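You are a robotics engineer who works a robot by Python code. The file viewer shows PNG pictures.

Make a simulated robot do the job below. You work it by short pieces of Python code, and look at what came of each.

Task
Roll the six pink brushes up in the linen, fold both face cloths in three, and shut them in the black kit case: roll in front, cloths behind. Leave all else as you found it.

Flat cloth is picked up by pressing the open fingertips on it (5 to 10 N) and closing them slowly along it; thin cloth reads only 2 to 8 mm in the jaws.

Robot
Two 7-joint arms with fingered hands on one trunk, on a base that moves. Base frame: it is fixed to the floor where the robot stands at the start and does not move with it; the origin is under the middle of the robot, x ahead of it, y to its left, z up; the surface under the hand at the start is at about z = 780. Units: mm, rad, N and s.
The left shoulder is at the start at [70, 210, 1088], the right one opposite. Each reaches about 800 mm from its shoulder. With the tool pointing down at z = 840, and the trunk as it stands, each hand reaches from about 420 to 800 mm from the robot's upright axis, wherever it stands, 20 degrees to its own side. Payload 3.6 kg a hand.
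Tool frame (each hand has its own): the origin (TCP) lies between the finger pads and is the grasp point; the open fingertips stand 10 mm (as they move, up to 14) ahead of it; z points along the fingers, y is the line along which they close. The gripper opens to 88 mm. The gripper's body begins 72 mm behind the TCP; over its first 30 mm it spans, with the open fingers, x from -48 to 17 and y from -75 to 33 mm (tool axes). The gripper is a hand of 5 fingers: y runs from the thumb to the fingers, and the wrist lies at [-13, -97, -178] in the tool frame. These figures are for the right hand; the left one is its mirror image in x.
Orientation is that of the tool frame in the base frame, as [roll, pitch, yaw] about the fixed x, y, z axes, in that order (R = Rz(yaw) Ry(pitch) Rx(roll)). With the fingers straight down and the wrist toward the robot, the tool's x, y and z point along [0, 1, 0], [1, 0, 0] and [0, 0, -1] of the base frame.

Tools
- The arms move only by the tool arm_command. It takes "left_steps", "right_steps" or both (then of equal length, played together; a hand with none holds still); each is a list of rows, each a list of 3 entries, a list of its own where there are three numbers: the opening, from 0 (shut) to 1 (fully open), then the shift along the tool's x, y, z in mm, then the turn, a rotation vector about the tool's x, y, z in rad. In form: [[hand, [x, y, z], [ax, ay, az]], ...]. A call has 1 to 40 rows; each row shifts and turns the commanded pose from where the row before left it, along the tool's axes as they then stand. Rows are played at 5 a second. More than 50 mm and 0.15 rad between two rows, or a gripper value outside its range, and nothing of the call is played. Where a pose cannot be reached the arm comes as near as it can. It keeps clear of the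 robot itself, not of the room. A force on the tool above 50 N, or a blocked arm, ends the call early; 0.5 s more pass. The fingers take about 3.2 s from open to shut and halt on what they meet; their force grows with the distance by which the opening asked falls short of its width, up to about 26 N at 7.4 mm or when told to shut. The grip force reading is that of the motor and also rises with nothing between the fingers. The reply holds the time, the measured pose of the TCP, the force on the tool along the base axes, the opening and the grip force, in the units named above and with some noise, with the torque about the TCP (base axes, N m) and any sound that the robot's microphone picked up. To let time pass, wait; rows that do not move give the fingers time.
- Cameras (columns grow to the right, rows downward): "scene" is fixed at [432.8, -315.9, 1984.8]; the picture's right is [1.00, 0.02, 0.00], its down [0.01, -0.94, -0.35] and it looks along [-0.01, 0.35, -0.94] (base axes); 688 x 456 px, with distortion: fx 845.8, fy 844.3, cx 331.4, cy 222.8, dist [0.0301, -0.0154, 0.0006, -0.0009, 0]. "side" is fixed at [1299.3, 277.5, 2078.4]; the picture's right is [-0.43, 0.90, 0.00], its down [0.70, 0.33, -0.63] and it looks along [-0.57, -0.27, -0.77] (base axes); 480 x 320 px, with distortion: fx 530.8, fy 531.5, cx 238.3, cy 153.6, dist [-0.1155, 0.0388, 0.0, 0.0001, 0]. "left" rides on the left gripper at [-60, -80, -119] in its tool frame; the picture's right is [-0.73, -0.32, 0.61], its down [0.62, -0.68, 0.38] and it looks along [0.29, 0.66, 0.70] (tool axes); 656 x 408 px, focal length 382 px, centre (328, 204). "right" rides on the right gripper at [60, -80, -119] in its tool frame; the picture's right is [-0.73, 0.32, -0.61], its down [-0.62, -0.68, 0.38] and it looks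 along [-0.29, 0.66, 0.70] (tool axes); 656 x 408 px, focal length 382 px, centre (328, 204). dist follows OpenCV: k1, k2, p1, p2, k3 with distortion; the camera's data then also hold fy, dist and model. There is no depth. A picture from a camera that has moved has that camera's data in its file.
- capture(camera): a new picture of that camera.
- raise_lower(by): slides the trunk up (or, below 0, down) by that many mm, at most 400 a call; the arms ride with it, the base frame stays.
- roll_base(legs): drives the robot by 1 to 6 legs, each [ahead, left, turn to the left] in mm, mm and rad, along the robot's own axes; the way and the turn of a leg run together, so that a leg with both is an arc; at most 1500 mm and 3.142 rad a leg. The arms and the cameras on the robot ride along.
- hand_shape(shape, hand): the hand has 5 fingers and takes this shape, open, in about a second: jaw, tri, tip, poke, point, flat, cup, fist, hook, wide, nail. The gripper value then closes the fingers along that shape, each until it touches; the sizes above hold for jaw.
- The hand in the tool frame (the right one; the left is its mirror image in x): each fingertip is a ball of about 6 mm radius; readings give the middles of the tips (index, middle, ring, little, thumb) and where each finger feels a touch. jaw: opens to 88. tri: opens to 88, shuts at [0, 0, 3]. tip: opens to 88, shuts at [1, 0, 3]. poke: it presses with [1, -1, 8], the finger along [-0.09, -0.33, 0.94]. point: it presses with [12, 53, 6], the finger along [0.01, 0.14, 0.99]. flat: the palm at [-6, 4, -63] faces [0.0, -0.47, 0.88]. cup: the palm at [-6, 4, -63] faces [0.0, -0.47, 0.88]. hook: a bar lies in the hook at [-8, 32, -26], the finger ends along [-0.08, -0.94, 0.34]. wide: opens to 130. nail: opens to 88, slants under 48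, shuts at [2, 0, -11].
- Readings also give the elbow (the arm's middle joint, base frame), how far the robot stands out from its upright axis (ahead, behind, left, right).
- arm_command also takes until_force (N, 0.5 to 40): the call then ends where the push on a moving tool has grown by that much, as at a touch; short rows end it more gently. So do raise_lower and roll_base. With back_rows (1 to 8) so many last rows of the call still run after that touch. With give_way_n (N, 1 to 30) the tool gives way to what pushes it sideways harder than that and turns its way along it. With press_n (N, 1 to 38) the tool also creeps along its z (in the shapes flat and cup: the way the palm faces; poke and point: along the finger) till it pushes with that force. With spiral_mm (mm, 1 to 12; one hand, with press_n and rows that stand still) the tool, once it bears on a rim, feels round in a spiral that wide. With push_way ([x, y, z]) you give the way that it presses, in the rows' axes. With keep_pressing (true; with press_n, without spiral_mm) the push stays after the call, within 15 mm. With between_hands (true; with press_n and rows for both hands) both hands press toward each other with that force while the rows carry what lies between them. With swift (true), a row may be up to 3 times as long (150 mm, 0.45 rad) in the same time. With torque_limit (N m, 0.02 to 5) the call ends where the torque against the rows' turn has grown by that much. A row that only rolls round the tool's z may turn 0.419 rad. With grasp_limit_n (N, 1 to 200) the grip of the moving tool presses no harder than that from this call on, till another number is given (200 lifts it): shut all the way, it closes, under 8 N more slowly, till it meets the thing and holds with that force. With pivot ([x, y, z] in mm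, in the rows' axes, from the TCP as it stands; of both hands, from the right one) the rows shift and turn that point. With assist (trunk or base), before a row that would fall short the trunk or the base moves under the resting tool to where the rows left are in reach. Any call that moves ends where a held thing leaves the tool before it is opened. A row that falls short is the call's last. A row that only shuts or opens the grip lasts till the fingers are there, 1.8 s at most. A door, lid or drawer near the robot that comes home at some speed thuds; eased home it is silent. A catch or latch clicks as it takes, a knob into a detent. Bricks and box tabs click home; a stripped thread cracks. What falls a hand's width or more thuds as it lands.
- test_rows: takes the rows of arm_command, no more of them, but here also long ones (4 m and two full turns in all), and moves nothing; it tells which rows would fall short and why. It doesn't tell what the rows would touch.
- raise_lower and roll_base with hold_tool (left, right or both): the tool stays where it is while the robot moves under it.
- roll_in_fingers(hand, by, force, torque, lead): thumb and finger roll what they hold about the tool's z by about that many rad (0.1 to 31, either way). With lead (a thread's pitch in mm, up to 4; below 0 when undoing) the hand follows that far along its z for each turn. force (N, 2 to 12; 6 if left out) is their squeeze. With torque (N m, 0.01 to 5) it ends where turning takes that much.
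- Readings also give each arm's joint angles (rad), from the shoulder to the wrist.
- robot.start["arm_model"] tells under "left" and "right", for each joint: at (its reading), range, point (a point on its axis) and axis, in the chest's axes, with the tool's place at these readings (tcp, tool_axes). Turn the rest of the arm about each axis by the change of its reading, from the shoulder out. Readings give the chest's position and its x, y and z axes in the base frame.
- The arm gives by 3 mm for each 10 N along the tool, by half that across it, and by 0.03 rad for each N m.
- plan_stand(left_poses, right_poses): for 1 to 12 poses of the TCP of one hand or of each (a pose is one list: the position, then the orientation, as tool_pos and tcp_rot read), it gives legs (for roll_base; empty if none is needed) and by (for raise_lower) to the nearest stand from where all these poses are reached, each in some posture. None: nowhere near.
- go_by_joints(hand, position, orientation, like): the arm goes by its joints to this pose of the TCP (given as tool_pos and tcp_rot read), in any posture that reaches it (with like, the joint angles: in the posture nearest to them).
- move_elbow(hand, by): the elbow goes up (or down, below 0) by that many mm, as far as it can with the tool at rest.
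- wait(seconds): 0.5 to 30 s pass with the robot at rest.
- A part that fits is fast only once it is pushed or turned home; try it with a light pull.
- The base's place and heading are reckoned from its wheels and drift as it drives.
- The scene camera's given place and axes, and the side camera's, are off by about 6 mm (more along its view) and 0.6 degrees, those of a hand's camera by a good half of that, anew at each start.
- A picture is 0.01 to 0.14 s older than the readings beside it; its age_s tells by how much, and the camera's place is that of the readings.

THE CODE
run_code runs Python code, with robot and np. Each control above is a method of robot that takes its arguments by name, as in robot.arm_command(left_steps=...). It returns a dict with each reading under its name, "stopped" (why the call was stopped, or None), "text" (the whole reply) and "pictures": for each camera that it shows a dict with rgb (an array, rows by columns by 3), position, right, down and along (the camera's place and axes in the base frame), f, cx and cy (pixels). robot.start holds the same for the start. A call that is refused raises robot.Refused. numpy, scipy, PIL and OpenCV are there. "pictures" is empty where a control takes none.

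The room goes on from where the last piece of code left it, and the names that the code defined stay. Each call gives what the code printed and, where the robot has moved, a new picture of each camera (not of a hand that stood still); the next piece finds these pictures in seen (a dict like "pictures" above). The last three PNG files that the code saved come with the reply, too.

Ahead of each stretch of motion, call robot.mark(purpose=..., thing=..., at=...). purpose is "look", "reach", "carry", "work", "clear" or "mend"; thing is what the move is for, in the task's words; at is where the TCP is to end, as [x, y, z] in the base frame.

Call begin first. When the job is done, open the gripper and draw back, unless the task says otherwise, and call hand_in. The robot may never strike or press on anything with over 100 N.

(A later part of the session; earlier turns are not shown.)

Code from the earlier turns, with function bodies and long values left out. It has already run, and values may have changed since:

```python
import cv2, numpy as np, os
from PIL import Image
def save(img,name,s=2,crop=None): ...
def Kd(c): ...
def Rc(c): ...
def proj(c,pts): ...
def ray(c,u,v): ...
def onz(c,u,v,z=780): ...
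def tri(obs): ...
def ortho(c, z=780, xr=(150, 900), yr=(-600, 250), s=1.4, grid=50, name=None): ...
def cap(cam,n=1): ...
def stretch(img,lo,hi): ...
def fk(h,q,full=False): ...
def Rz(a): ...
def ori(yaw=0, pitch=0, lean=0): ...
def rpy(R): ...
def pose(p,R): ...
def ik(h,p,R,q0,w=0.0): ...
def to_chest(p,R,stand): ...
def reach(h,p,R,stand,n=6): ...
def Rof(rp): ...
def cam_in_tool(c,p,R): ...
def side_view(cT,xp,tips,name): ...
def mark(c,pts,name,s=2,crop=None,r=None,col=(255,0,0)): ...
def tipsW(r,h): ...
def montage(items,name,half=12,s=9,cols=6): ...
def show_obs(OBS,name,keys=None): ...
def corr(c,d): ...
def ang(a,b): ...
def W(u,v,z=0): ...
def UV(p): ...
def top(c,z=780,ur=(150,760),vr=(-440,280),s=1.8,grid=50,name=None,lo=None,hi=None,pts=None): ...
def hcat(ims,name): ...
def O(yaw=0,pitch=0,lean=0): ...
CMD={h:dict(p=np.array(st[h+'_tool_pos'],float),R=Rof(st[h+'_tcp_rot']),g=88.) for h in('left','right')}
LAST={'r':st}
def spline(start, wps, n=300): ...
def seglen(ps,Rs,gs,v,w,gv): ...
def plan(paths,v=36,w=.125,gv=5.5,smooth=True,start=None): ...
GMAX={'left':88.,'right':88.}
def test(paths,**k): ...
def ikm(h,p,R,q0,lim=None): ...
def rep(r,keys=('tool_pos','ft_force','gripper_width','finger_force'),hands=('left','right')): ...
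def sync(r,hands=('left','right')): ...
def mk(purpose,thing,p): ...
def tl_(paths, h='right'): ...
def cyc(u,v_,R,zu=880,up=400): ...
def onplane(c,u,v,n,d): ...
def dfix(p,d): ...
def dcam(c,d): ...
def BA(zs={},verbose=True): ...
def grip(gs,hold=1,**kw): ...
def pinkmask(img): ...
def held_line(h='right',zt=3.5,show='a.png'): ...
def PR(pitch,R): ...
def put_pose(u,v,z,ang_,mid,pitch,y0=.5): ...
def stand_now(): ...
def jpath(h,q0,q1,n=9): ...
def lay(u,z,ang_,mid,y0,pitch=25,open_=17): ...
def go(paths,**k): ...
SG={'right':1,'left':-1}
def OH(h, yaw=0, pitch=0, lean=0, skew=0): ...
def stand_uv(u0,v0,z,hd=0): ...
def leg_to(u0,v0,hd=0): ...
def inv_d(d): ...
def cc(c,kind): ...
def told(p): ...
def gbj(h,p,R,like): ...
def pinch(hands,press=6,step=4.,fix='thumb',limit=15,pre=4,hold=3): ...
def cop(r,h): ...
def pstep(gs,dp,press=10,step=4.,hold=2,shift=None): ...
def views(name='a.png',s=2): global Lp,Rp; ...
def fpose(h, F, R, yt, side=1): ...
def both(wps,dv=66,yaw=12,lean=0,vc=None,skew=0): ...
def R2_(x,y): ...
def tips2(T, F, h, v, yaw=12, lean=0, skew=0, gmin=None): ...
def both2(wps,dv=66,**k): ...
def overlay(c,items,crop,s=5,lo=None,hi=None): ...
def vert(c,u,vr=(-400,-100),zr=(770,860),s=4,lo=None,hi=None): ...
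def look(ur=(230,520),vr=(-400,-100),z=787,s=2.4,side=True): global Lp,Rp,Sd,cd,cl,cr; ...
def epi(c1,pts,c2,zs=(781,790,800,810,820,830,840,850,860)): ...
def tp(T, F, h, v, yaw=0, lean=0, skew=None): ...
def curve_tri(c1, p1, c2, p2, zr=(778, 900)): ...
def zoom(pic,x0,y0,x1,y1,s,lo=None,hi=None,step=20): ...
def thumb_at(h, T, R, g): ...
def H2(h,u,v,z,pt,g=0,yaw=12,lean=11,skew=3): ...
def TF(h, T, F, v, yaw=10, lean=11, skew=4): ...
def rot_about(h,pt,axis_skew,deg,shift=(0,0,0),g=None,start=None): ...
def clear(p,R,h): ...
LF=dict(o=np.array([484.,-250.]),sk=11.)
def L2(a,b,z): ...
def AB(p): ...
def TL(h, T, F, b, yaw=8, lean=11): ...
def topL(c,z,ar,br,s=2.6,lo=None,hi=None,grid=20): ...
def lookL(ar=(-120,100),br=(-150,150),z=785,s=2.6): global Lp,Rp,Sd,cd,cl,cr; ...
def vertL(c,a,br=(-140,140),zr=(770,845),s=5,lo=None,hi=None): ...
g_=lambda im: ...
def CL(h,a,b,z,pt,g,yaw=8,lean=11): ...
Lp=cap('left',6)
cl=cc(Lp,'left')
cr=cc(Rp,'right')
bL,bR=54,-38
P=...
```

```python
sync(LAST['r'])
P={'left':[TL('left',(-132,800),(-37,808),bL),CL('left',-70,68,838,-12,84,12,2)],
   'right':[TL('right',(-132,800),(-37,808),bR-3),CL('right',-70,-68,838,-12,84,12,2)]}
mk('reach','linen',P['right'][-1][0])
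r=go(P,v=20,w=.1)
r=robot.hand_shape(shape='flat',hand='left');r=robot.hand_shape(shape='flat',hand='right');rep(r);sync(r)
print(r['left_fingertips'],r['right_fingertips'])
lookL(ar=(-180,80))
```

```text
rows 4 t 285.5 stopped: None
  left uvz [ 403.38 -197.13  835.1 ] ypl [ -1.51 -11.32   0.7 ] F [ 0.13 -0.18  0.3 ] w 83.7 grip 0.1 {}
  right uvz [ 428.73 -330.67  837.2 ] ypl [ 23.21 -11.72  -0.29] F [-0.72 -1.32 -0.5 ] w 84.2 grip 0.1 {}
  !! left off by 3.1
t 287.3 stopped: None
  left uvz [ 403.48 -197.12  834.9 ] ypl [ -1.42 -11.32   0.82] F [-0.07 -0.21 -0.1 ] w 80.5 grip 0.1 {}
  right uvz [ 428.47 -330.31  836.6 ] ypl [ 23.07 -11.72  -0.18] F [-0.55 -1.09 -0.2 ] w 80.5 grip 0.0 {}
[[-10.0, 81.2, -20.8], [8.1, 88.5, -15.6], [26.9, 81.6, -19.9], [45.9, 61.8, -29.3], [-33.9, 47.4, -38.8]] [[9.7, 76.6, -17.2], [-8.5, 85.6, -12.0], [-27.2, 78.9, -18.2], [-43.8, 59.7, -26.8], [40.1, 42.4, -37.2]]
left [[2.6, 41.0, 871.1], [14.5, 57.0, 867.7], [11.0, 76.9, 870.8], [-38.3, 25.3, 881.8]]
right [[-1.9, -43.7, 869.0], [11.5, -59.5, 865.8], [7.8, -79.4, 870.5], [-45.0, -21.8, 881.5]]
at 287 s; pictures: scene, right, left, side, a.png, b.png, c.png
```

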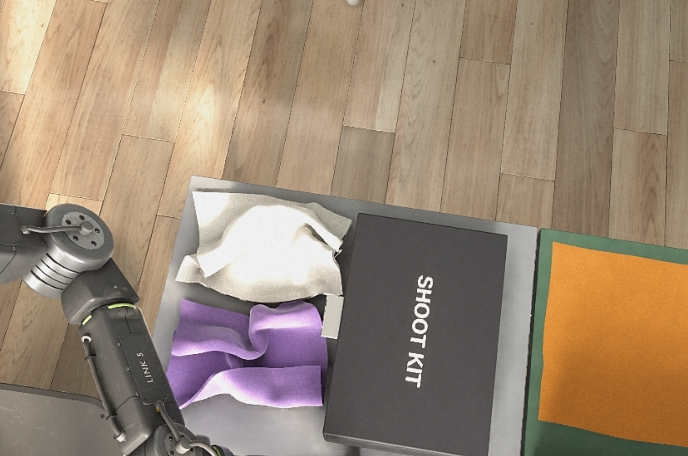

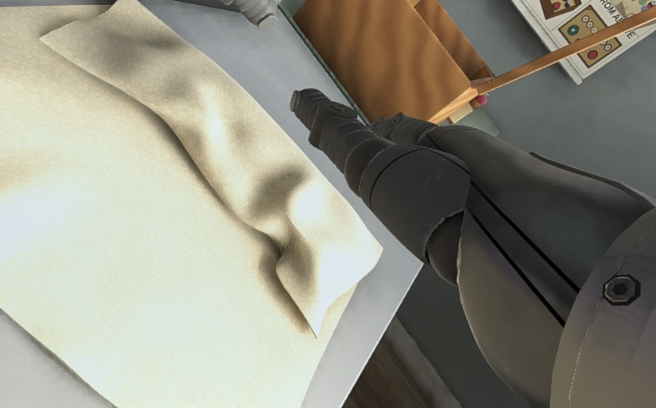

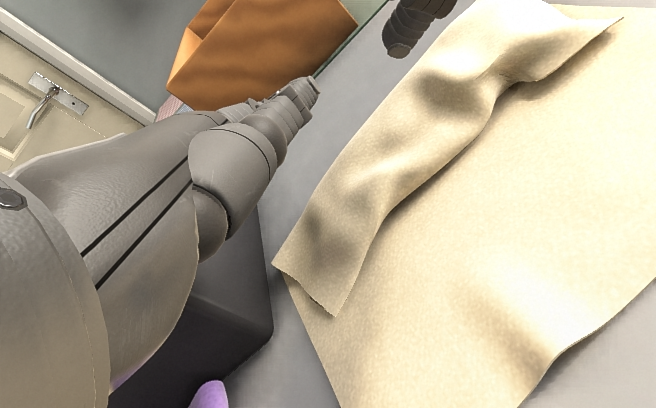

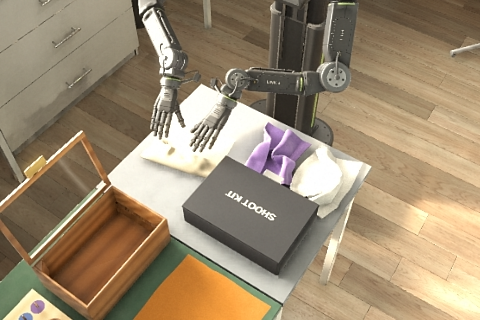

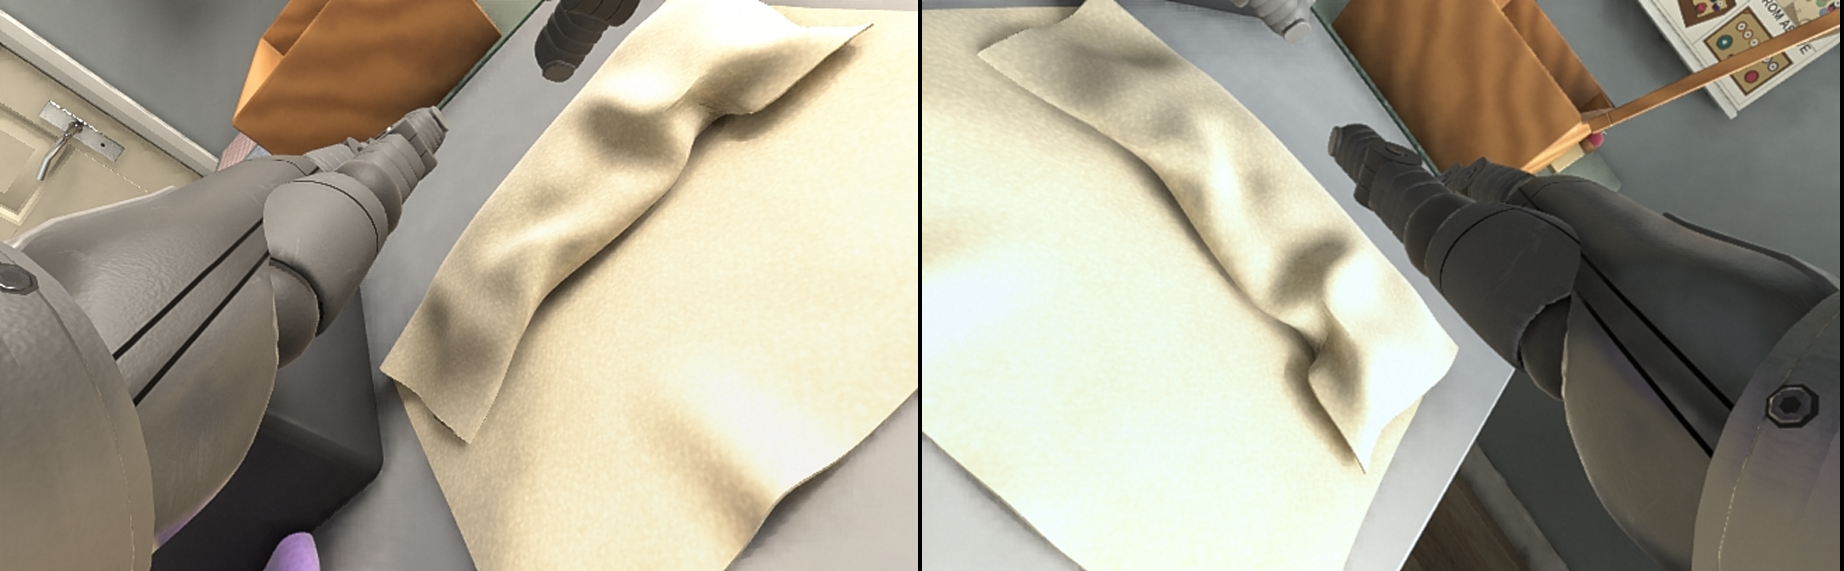

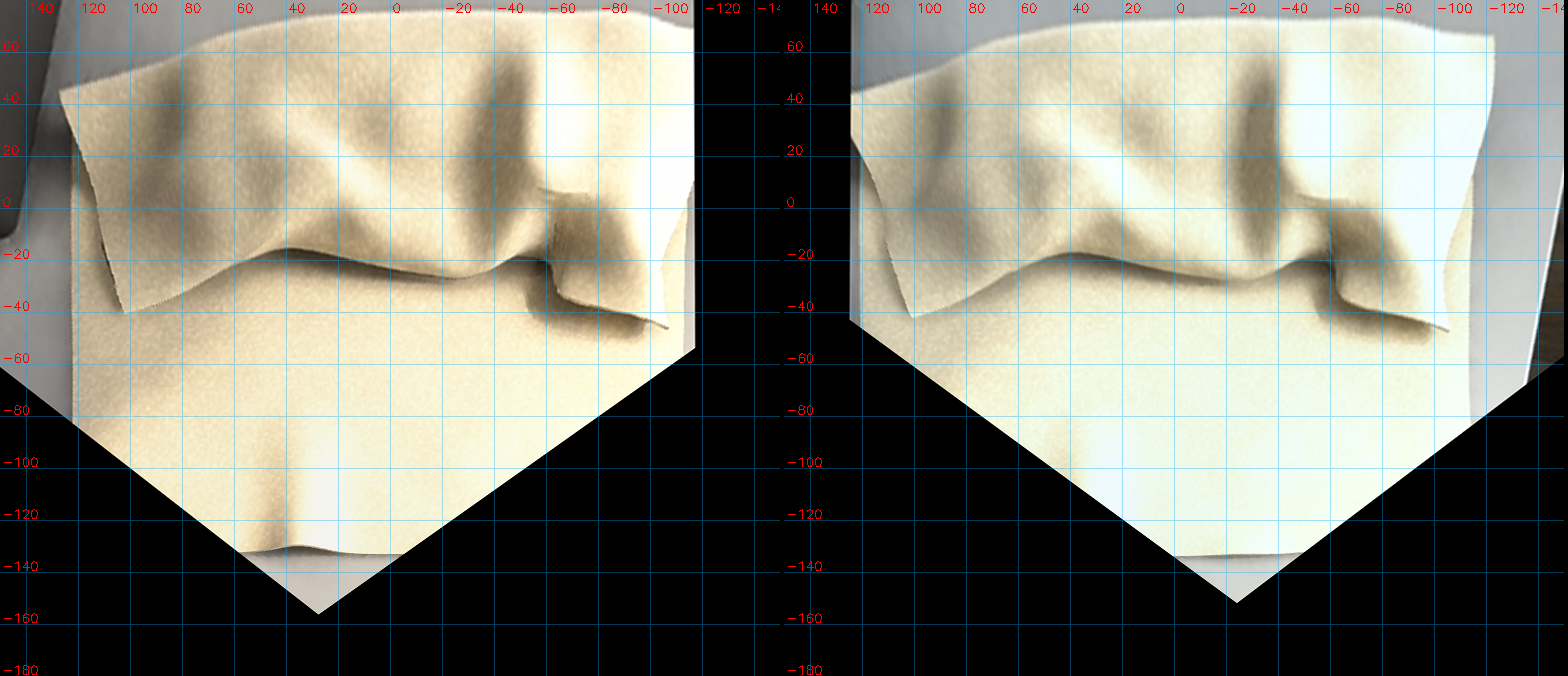

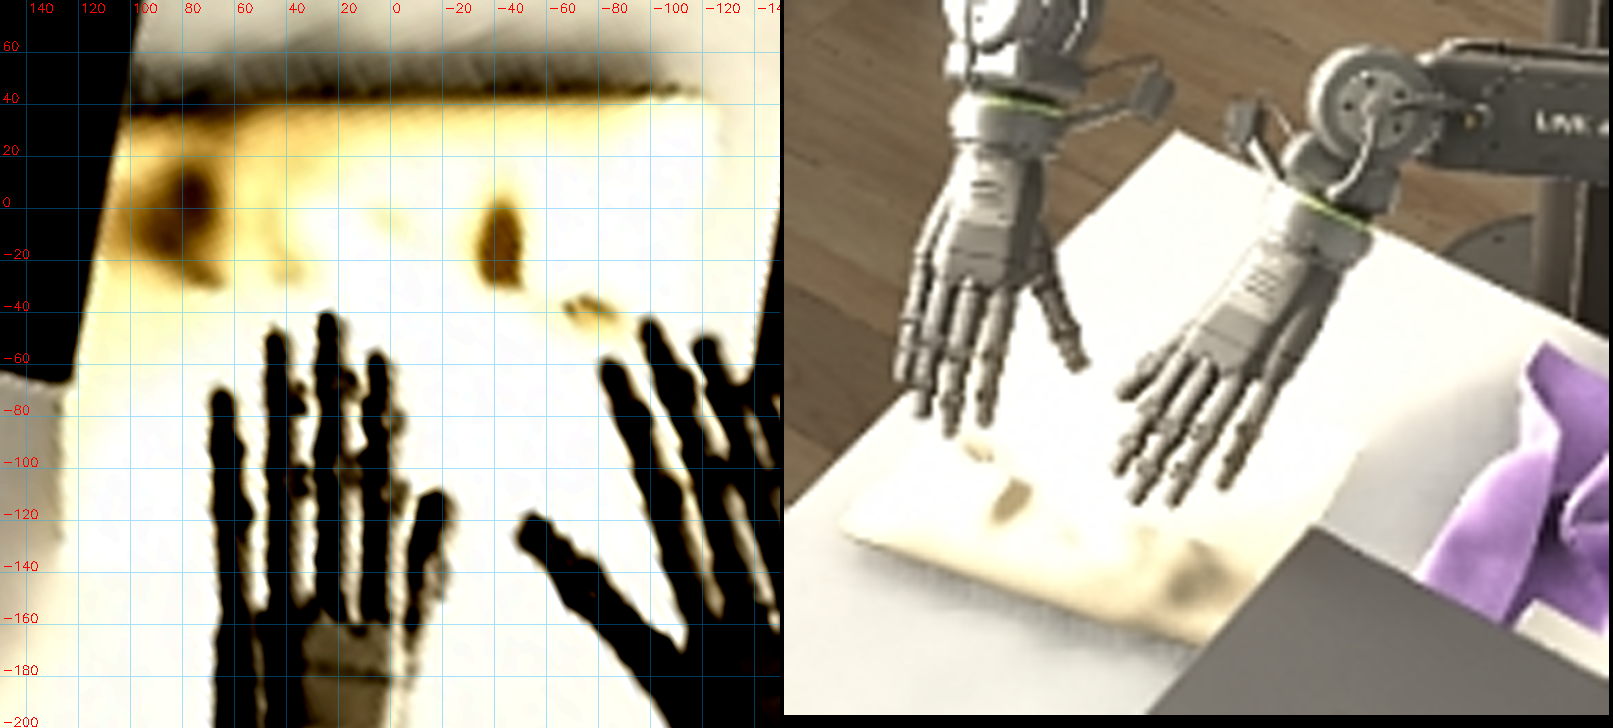

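```python
NP=np.array([0,-.47,.88]);NP/=np.linalg.norm(NP);DP=np.array([0,NP[2],-NP[1]])
def padpt(h,d): # point on the finger pads' plane, tool frame
    return np.array([-8.*(1 if h=='right' else -1),0,0])+DP*d+NP*(-57.3+(d+26)*7.3/96)
def FL(h,a,b,z,d,pt=-25,yaw=12,lean=2):
    R=O(SG[h]*yaw+LF['sk'],pt,SG[h]*lean)
    return L2(a,b,z)-R@padpt(h,d),R,88
r=LAST['r']
for h,b in(('left',48),('right',-68)):
    p,R,g=FL(h,22,b,803,12);ft=np.array(r['left_fingertips'])*([1,1,1] if h=='left' else [-1,1,1])
    print(h,AB(p),[list(AB(p+R@x)) for x in ft],{k:list(AB(W(*v))) for k,v in clear(p,R,h).items()})
print(GMAX,CMD['left']['g'])
P={h:[FL(h,22,b,825,12),FL(h,22,b,806,12),FL(h,-30,b,803,64),FL(h,-30,b,823,12),FL(h,-30,b,803,12),FL(h,-82,b,803,64),FL(h,-82,b,803,12),FL(h,-134,b,803,64)] for h,b in(('left',48),('right',-68))}
print(tl_(P))
```

```text
left [  5.3  41.9 749.6] [[66.6, 19.4, 803.1], [79.2, 35.0, 800.9], [75.5, 55.1, 801.3], [58.4, 78.5, 800.8], [24.0, 4.6, 805.8]] {'wrist': [-149.8, 94.3, 869.0], 'cam': [-127.0, 12.5, 825.0], 'bodyA': [-80.2, 111.4, 782.0], 'bodyB': [-91.6, 115.6, 809.0], 'thumbbase': [-66.0, 58.7, 771.0]}
right [  5.3 -61.9 749.6] [[66.6, -39.4, 803.1], [79.2, -55.0, 800.9], [75.5, -75.1, 801.3], [58.4, -98.5, 800.8], [24.0, -24.6, 805.8]] {'wrist': [-149.6, -114.6, 869.0], 'cam': [-127.7, -33.2, 825.0], 'bodyA': [-79.5, -131.2, 782.0], 'bodyB': [-91.4, -135.0, 809.0], 'thumbbase': [-65.3, -79.0, 771.0]}
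{'left': 88.0, 'right': 88.0} 84.0
every row is in reach
at 287 s; pictures: scene, side
```

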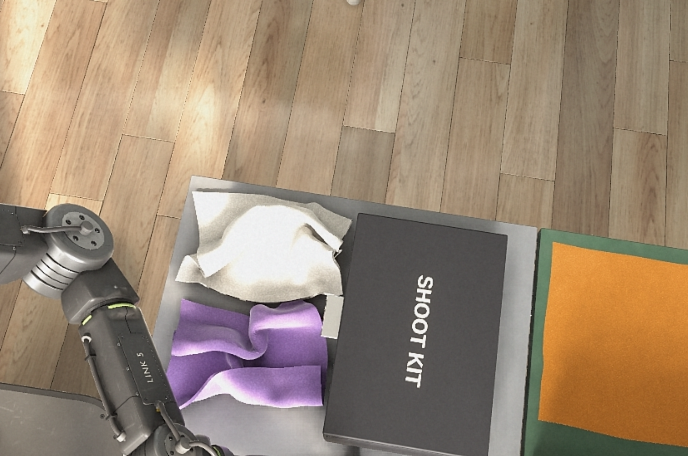

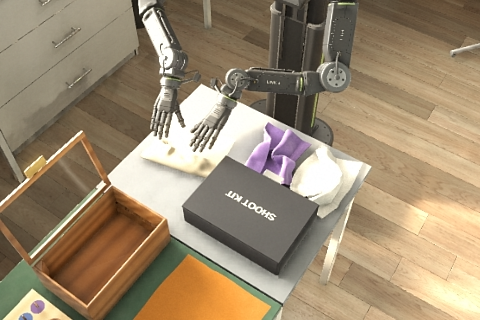

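```python
r=LAST['r'];R=Rof(r['left_tcp_rot']);p0=np.array(r['left_tool_pos'])
o=R.T@(cl['position']-p0)
for px in[(318,92),(302,122),(284,150),(277,172),(268,200),(250,226),(228,240),(222,252),(200,262),(195,300),(175,350),(140,385)]:
    w=R.T@ray(cl,*px);row=[]
    for x in(-34,-22,-10,5):
        q=o+w*(x-o[0])/w[0];row.append((x,round(q@DP),round(q@NP,1)))
    print(px,row)
Image.fromarray(zoom(Lp,60,40,400,408,2.4)).save('a.png')
```

```text
(318, 92) [(-34, 78, -47.7), (-22, 186, -36.9), (-10, 294, -26.2), (5, 428, -12.7)]
(302, 122) [(-34, -13, -53.6), (-22, 49, -45.9), (-10, 110, -38.2), (5, 187, -28.5)]
(284, 150) [(-34, -51, -56.7), (-22, -8, -50.6), (-10, 34, -44.4), (5, 87, -36.8)]
(277, 172) [(-34, -65, -56.8), (-22, -30, -50.6), (-10, 5, -44.5), (5, 49, -36.8)]
(268, 200) [(-34, -78, -56.8), (-22, -50, -50.7), (-10, -21, -44.6), (5, 14, -36.9)]
(250, 226) [(-34, -89, -58.2), (-22, -66, -52.8), (-10, -43, -47.4), (5, -14, -40.6)]
(228, 240) [(-34, -95, -60.2), (-22, -75, -55.8), (-10, -55, -51.4), (5, -31, -45.9)]
(222, 252) [(-34, -97, -60.2), (-22, -79, -55.9), (-10, -61, -51.5), (5, -38, -46.1)]
(200, 262) [(-34, -101, -61.9), (-22, -85, -58.4), (-10, -68, -54.9), (5, -48, -50.5)]
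(195, 300) [(-34, -106, -60.7), (-22, -92, -56.6), (-10, -78, -52.5), (5, -60, -47.3)]
(175, 350) [(-34, -112, -60.5), (-22, -101, -56.2), (-10, -89, -52.0), (5, -75, -46.7)]
(140, 385) [(-34, -115, -61.7), (-22, -106, -58.0), (-10, -97, -54.4), (5, -86, -49.9)]
at 287 s; pictures: a.png
```

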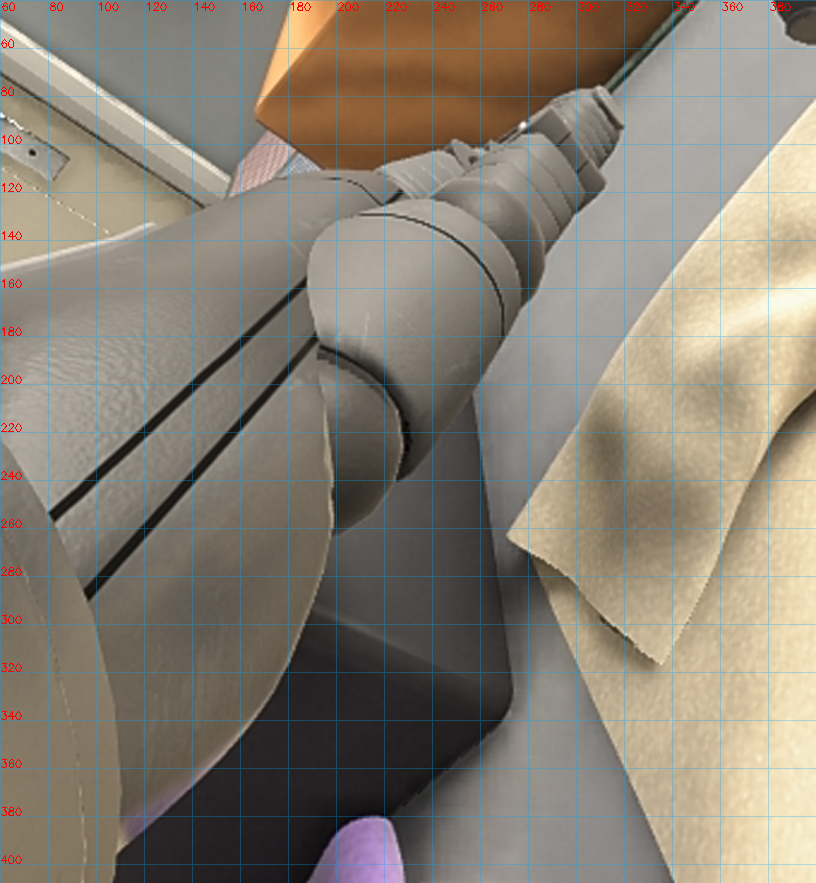

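```python
def padpt(h,d): return np.array([-8.*(1 if h=='right' else -1),0,0])+DP*d+NP*(-50.3)
BB={'left':50,'right':-70}
P={h:[FL(h,5,b,832,-10,-17),FL(h,28,b,810,-10,-20)] for h,b in BB.items()}
for h in BB: CMD[h]['g']=88
mk('reach','linen',P['right'][-1][0])
r=go(P,v=20,w=.08)
def still(h,n): return [[CMD[h]['g']/GMAX[h],[0,0,0],[0,0,0]]]*n
def stroke(a0,d0,dlt,z,press=2.5,pre=3,v=10,pt=-20):
    # from where the hands stand, draw them back by twice dlt, rising with the pads' slope
    rows={}
    for h in BB:
        R=CMD[h]['R'];ea=L2(1,0,0)-L2(0,0,0);n=int(np.ceil(2*dlt/v))
        step=(-2*dlt*ea+np.array([0,0,dlt*np.tan(np.radians(28.1+pt))]))/n
        rows[h+'_steps']=still(h,pre)+[[1.,[float(x) for x in R.T@step],[0,0,0]]]*n
    r=robot.arm_command(**rows,press_n=press);rep(r);sync(r);return r
mk('work','linen',L2(-80,-62,752))
r=stroke(28,-10,30,808)
lookL(ar=(-180,80))
```

```text
rows 7 t 290.3 stopped: None
  left uvz [ 504.45 -205.53  759.4 ] ypl [ -0.79 -20.02  -2.2 ] F [-0.1  -0.01  0.5 ] w 80.5 grip 0.0 {}
  right uvz [ 524.43 -303.68  759.5 ] ypl [ 22.98 -20.02   1.83] F [ 0.05 -2.42 -0.4 ] w 0.0 grip 0.0 {}
t 292.8 stopped: None
  left uvz [ 444.98 -216.94  758.1 ] ypl [ -0.79 -20.02  -2.2 ] F [0.31 0.65 0.4 ] w 0.0 grip 0.0 {}
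  right uvz [ 463.3  -315.52  757.3 ] ypl [ 22.98 -20.02   1.83] F [-0.46 -2.39 -0.6 ] w 0.0 grip 0.0 {}
left [[34.2, 16.8, 805.0], [46.1, 32.5, 802.7], [42.4, 52.6, 803.7], [-8.6, 2.3, 812.8]]
right [[32.5, -37.2, 804.8], [45.8, -52.6, 803.1], [42.1, -74.1, 803.0], [-9.1, -21.8, 811.4]]
at 293 s; pictures: scene, right, left, side, a.png, b.png, c.png
```

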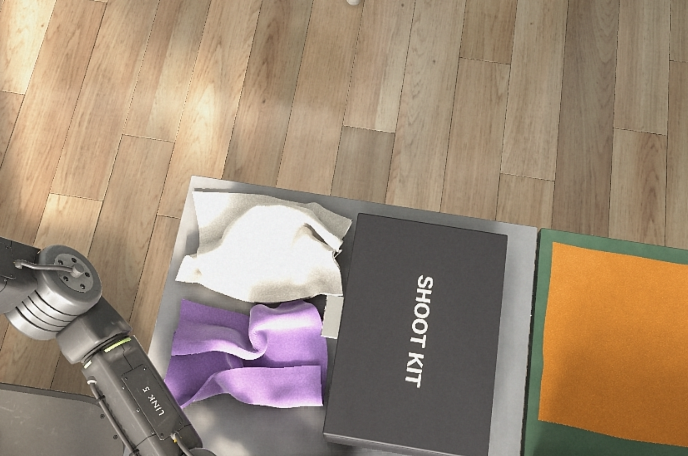

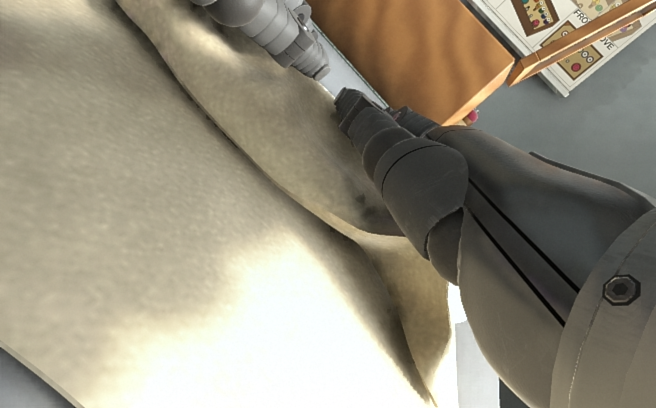

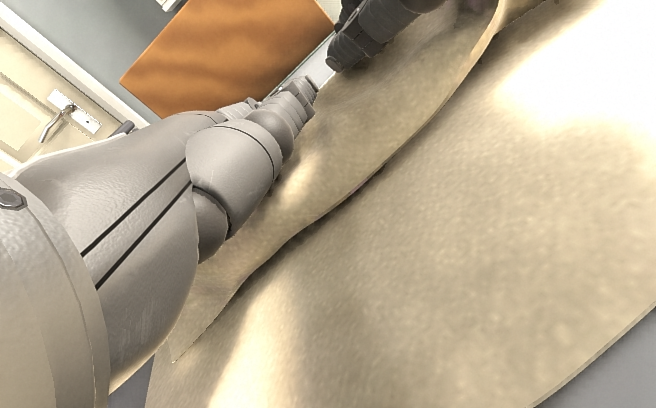

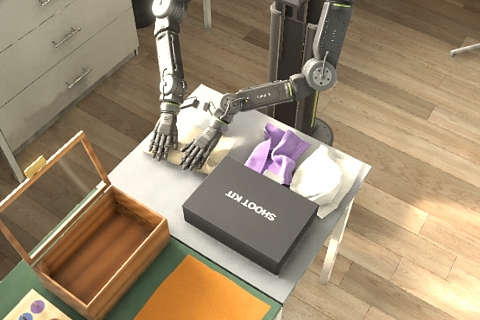

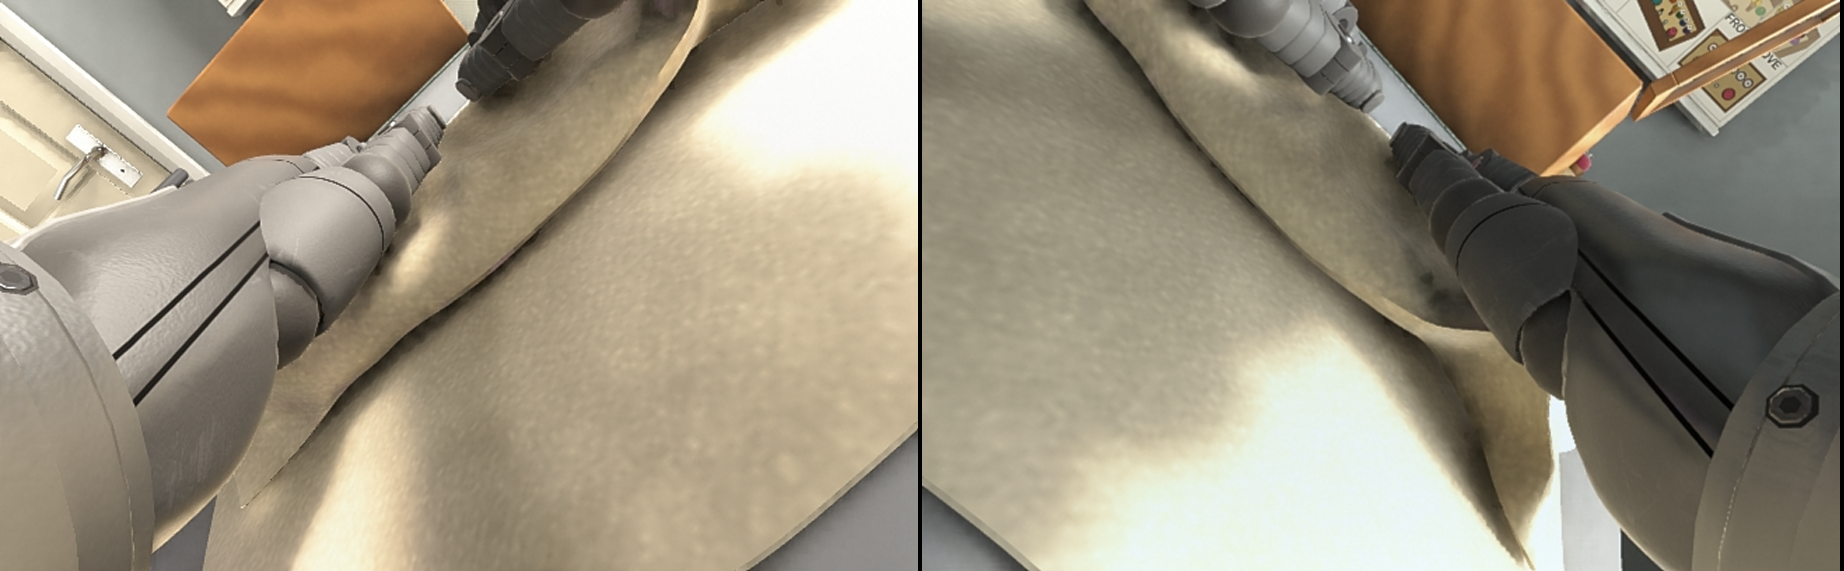

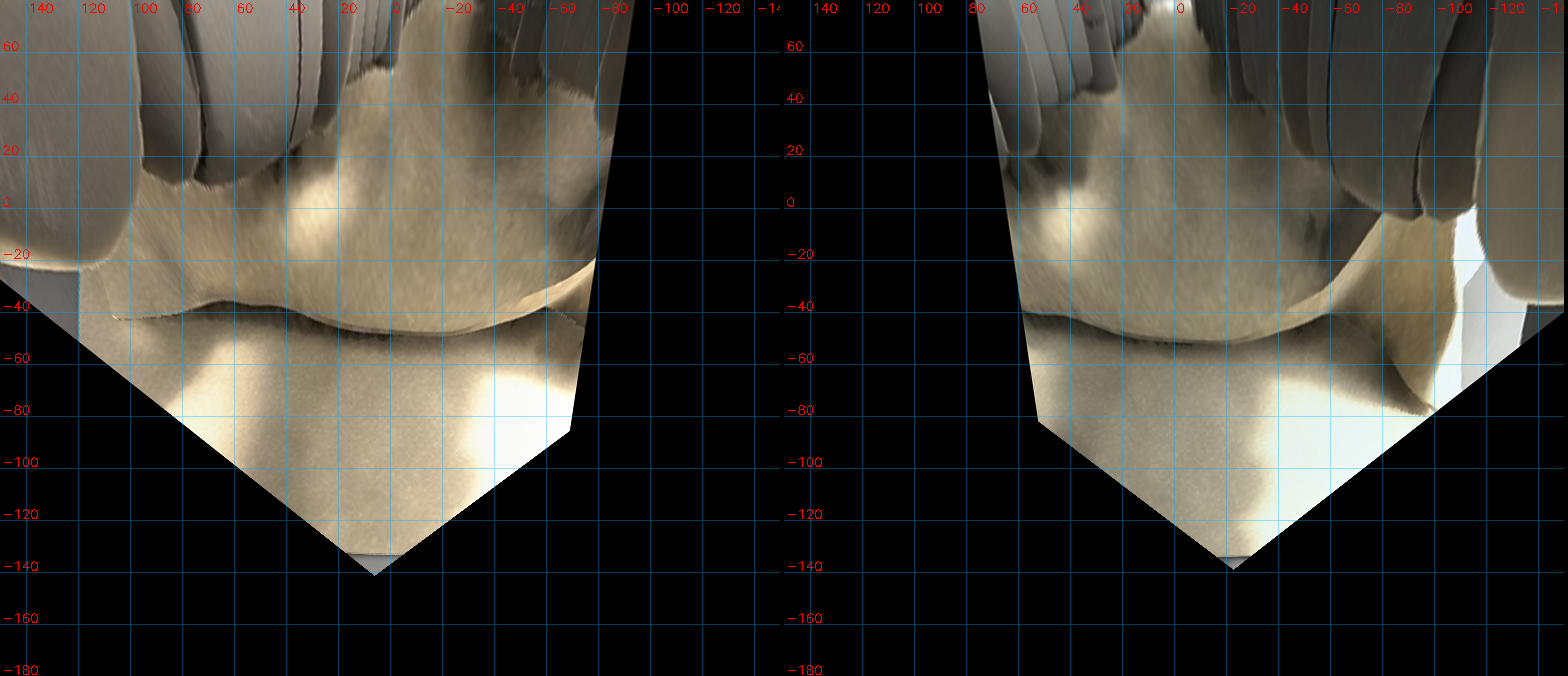

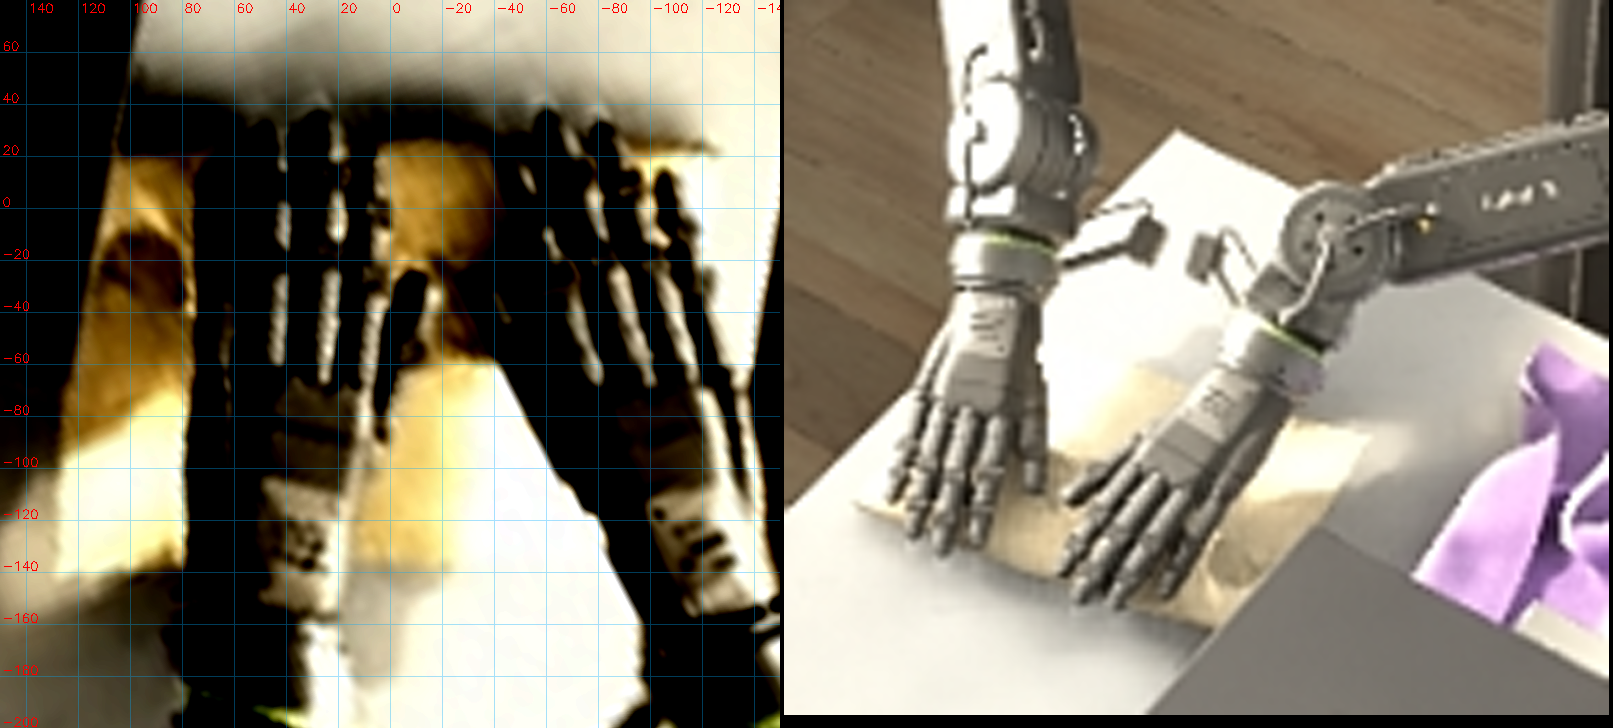

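```python
Lp=cap('left',10);Rp=cap('right',10);cl=cc(Lp,'left');cr=cc(Rp,'right')
Image.fromarray(np.vstack([vertL(cl,-52,zr=(770,820),s=6.5,lo=0,hi=170),vertL(cr,-52,zr=(770,820),s=6.5,lo=0,hi=170)])).save('a.png')
hcat([cv2.resize(stretch(Lp['rgb'][0:400,150:560],0,180),None,fx=2.3,fy=2.3,interpolation=cv2.INTER_CUBIC),cv2.resize(stretch(Rp['rgb'][0:400,90:480],0,180),None,fx=2.3,fy=2.3,interpolation=cv2.INTER_CUBIC)],'b.png')
print(AB(cl['position']),AB(cr['position']));print(LAST['r']['text'][:1500])
```

```text
[-163.1   13.2  846.9] [-161.4  -29.8  847. ]
time: 292.8
left_tool_pos: [409.0, -278.9, 758.1]
left_tcp_rot: [2.792, 0.036, 1.399]
left_ft_force: [0.4, 0.6, 0.4]
left_torque: [-0.04, 0.05, -0.08]
left_gripper_width: 0.0
left_finger_force: 0.0
left_shape: flat
left_fingertips: [[-9.9, 81.4, -19.9], [8.1, 88.5, -15.6], [26.9, 81.6, -19.9], [45.9, 62.8, -28.8], [-33.6, 47.5, -39.7]]
left_joint angles: [0.56, 0.211, -1.021, 1.234, -0.325, -0.803, 1.236]
left_elbow: [79.0, -15.0, 962.0]
right_tool_pos: [412.9, -379.1, 757.3]
right_tcp_rot: [2.792, -0.03, 1.838]
right_ft_force: [-0.8, -2.3, -0.6]
right_torque: [0.25, -0.08, 0.19]
right_gripper_width: 0.0
right_finger_force: 0.0
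right_shape: flat
right_fingertips: [[9.8, 80.8, -20.8], [-8.2, 89.4, -16.4], [-28.4, 81.8, -19.7], [-46.3, 63.3, -29.3], [34.1, 47.9, -39.1]]
right_joint angles: [0.735, 0.417, -1.239, 1.183, 0.066, -0.394, 0.997]
right_elbow: [35.0, -574.0, 1002.0]
left joints allow a turn about the tool's z of: [1.92, -1.047]
right joints allow a turn about the tool's z of: [1.92, -1.222]
trunk travel left (down, up): [-747.0, 193.0]
robot x, y, heading: [-198.2, -234.0, -0.131]
stands out: [710.0, 270.0, 330.0, 390.0]
chest position: [-192.2, -233.4, 1211.9]
chest axes: [[0.9919, -0.1267, -0.003], [0.1267, 0.9919, 0.0003], [0.0029, -0.0007, 1.0]]
at 293 s; pictures: a.png, b.png
```

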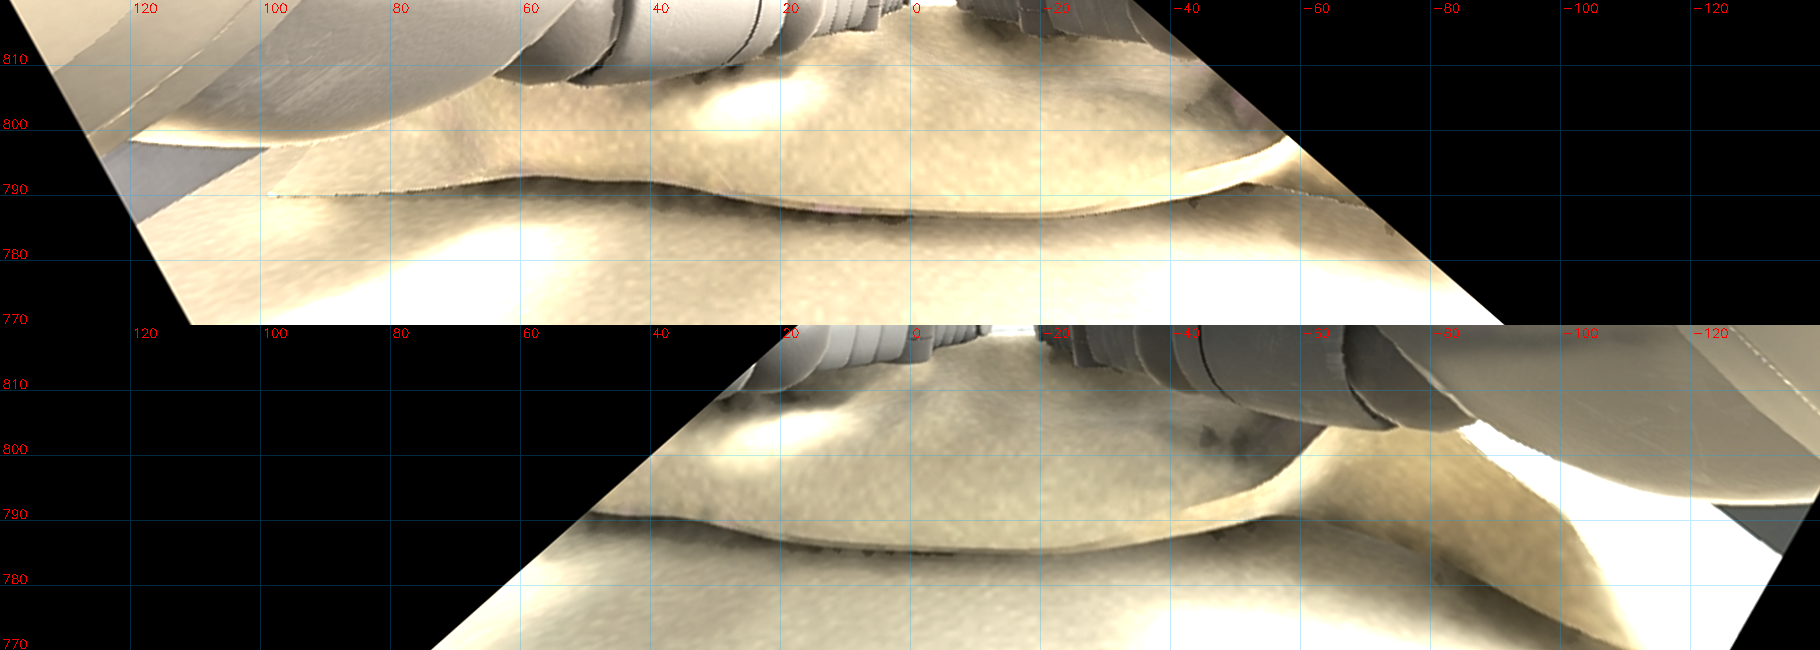

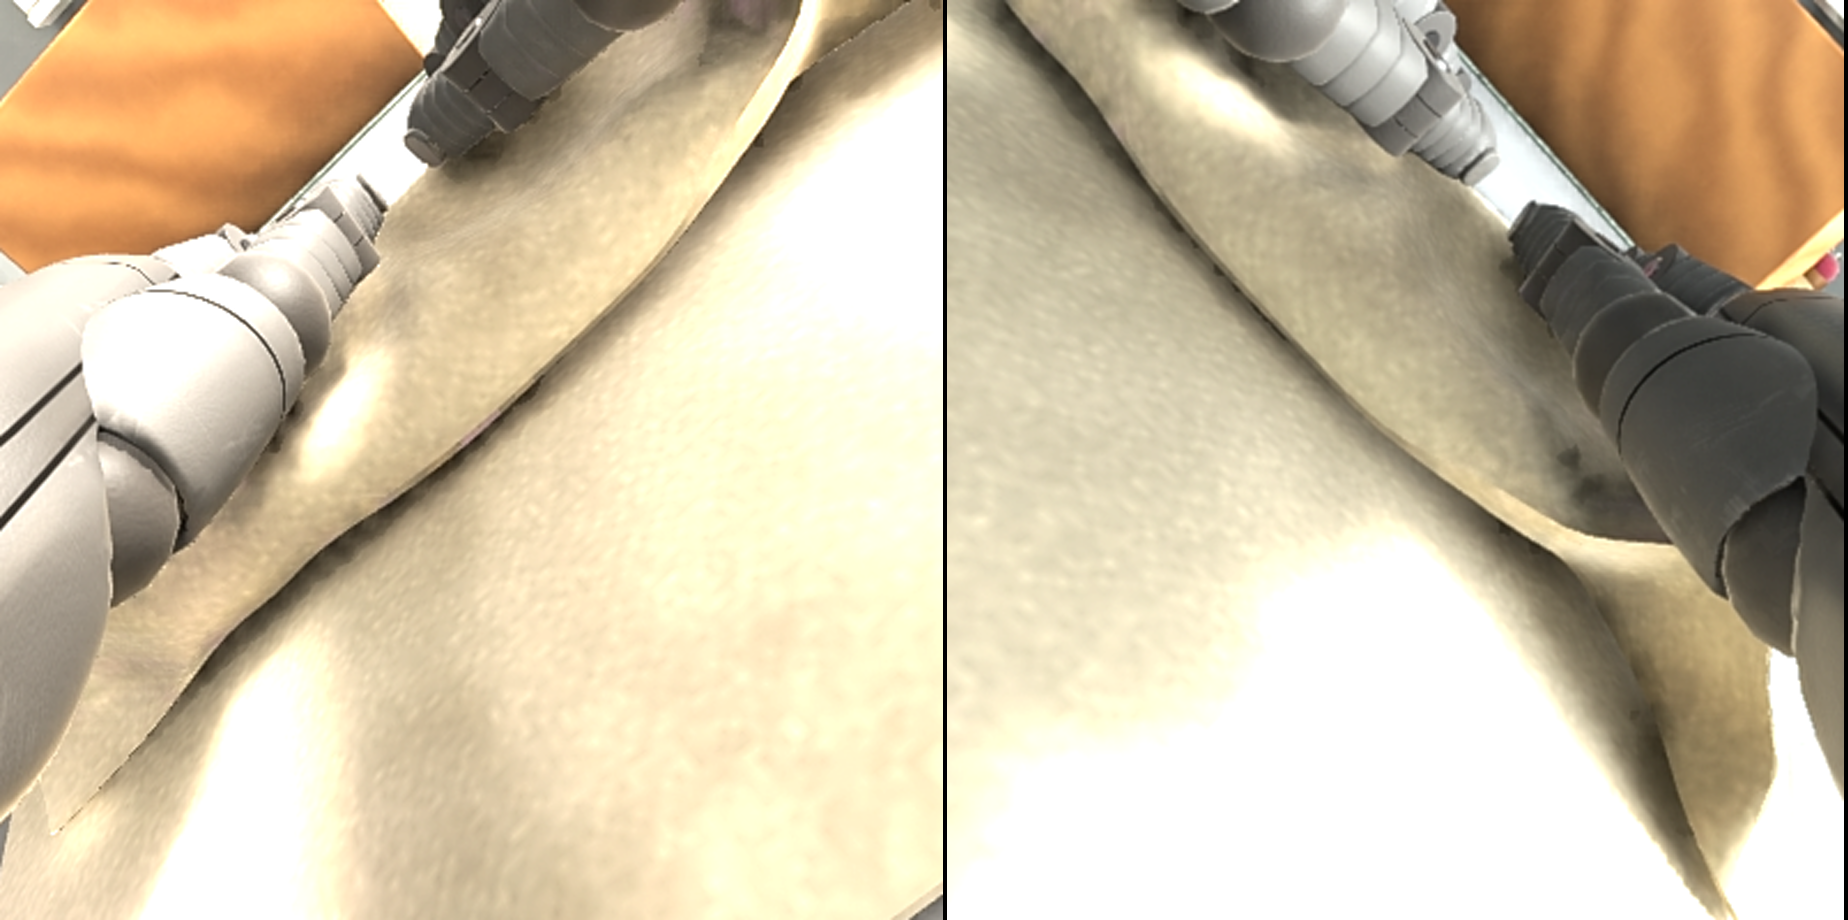

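```python
mk('work','linen',L2(-98,-62,758))
r=stroke(0,0,32,808,press=4,pre=2,v=8)
lookL(ar=(-200,60))
Lp=cap('left',6);Rp=cap('right',6);cl=cc(Lp,'left');cr=cc(Rp,'right')
```

```text
t 295.4 stopped: None
  left uvz [ 379.17 -229.97  753.  ] ypl [ -0.78 -20.3   -2.2 ] F [0.41 0.67 2.8 ] w 80.5 grip 0.0 {}
  right uvz [ 398.44 -328.12  752.4 ] ypl [ 23.01 -20.42   1.71] F [ 0.67 -1.82  2.4 ] w 0.0 grip 0.0 {}
left [[-34.0, 16.1, 800.5], [-20.6, 33.0, 799.8], [-23.2, 53.4, 799.9], [-75.9, 2.1, 807.9]]
right [[-33.4, -37.5, 799.8], [-20.3, -53.0, 799.8], [-24.3, -74.1, 798.6], [-75.5, -21.7, 806.7]]
at 298 s; pictures: scene, right, left, side, a.png, b.png, c.png
```

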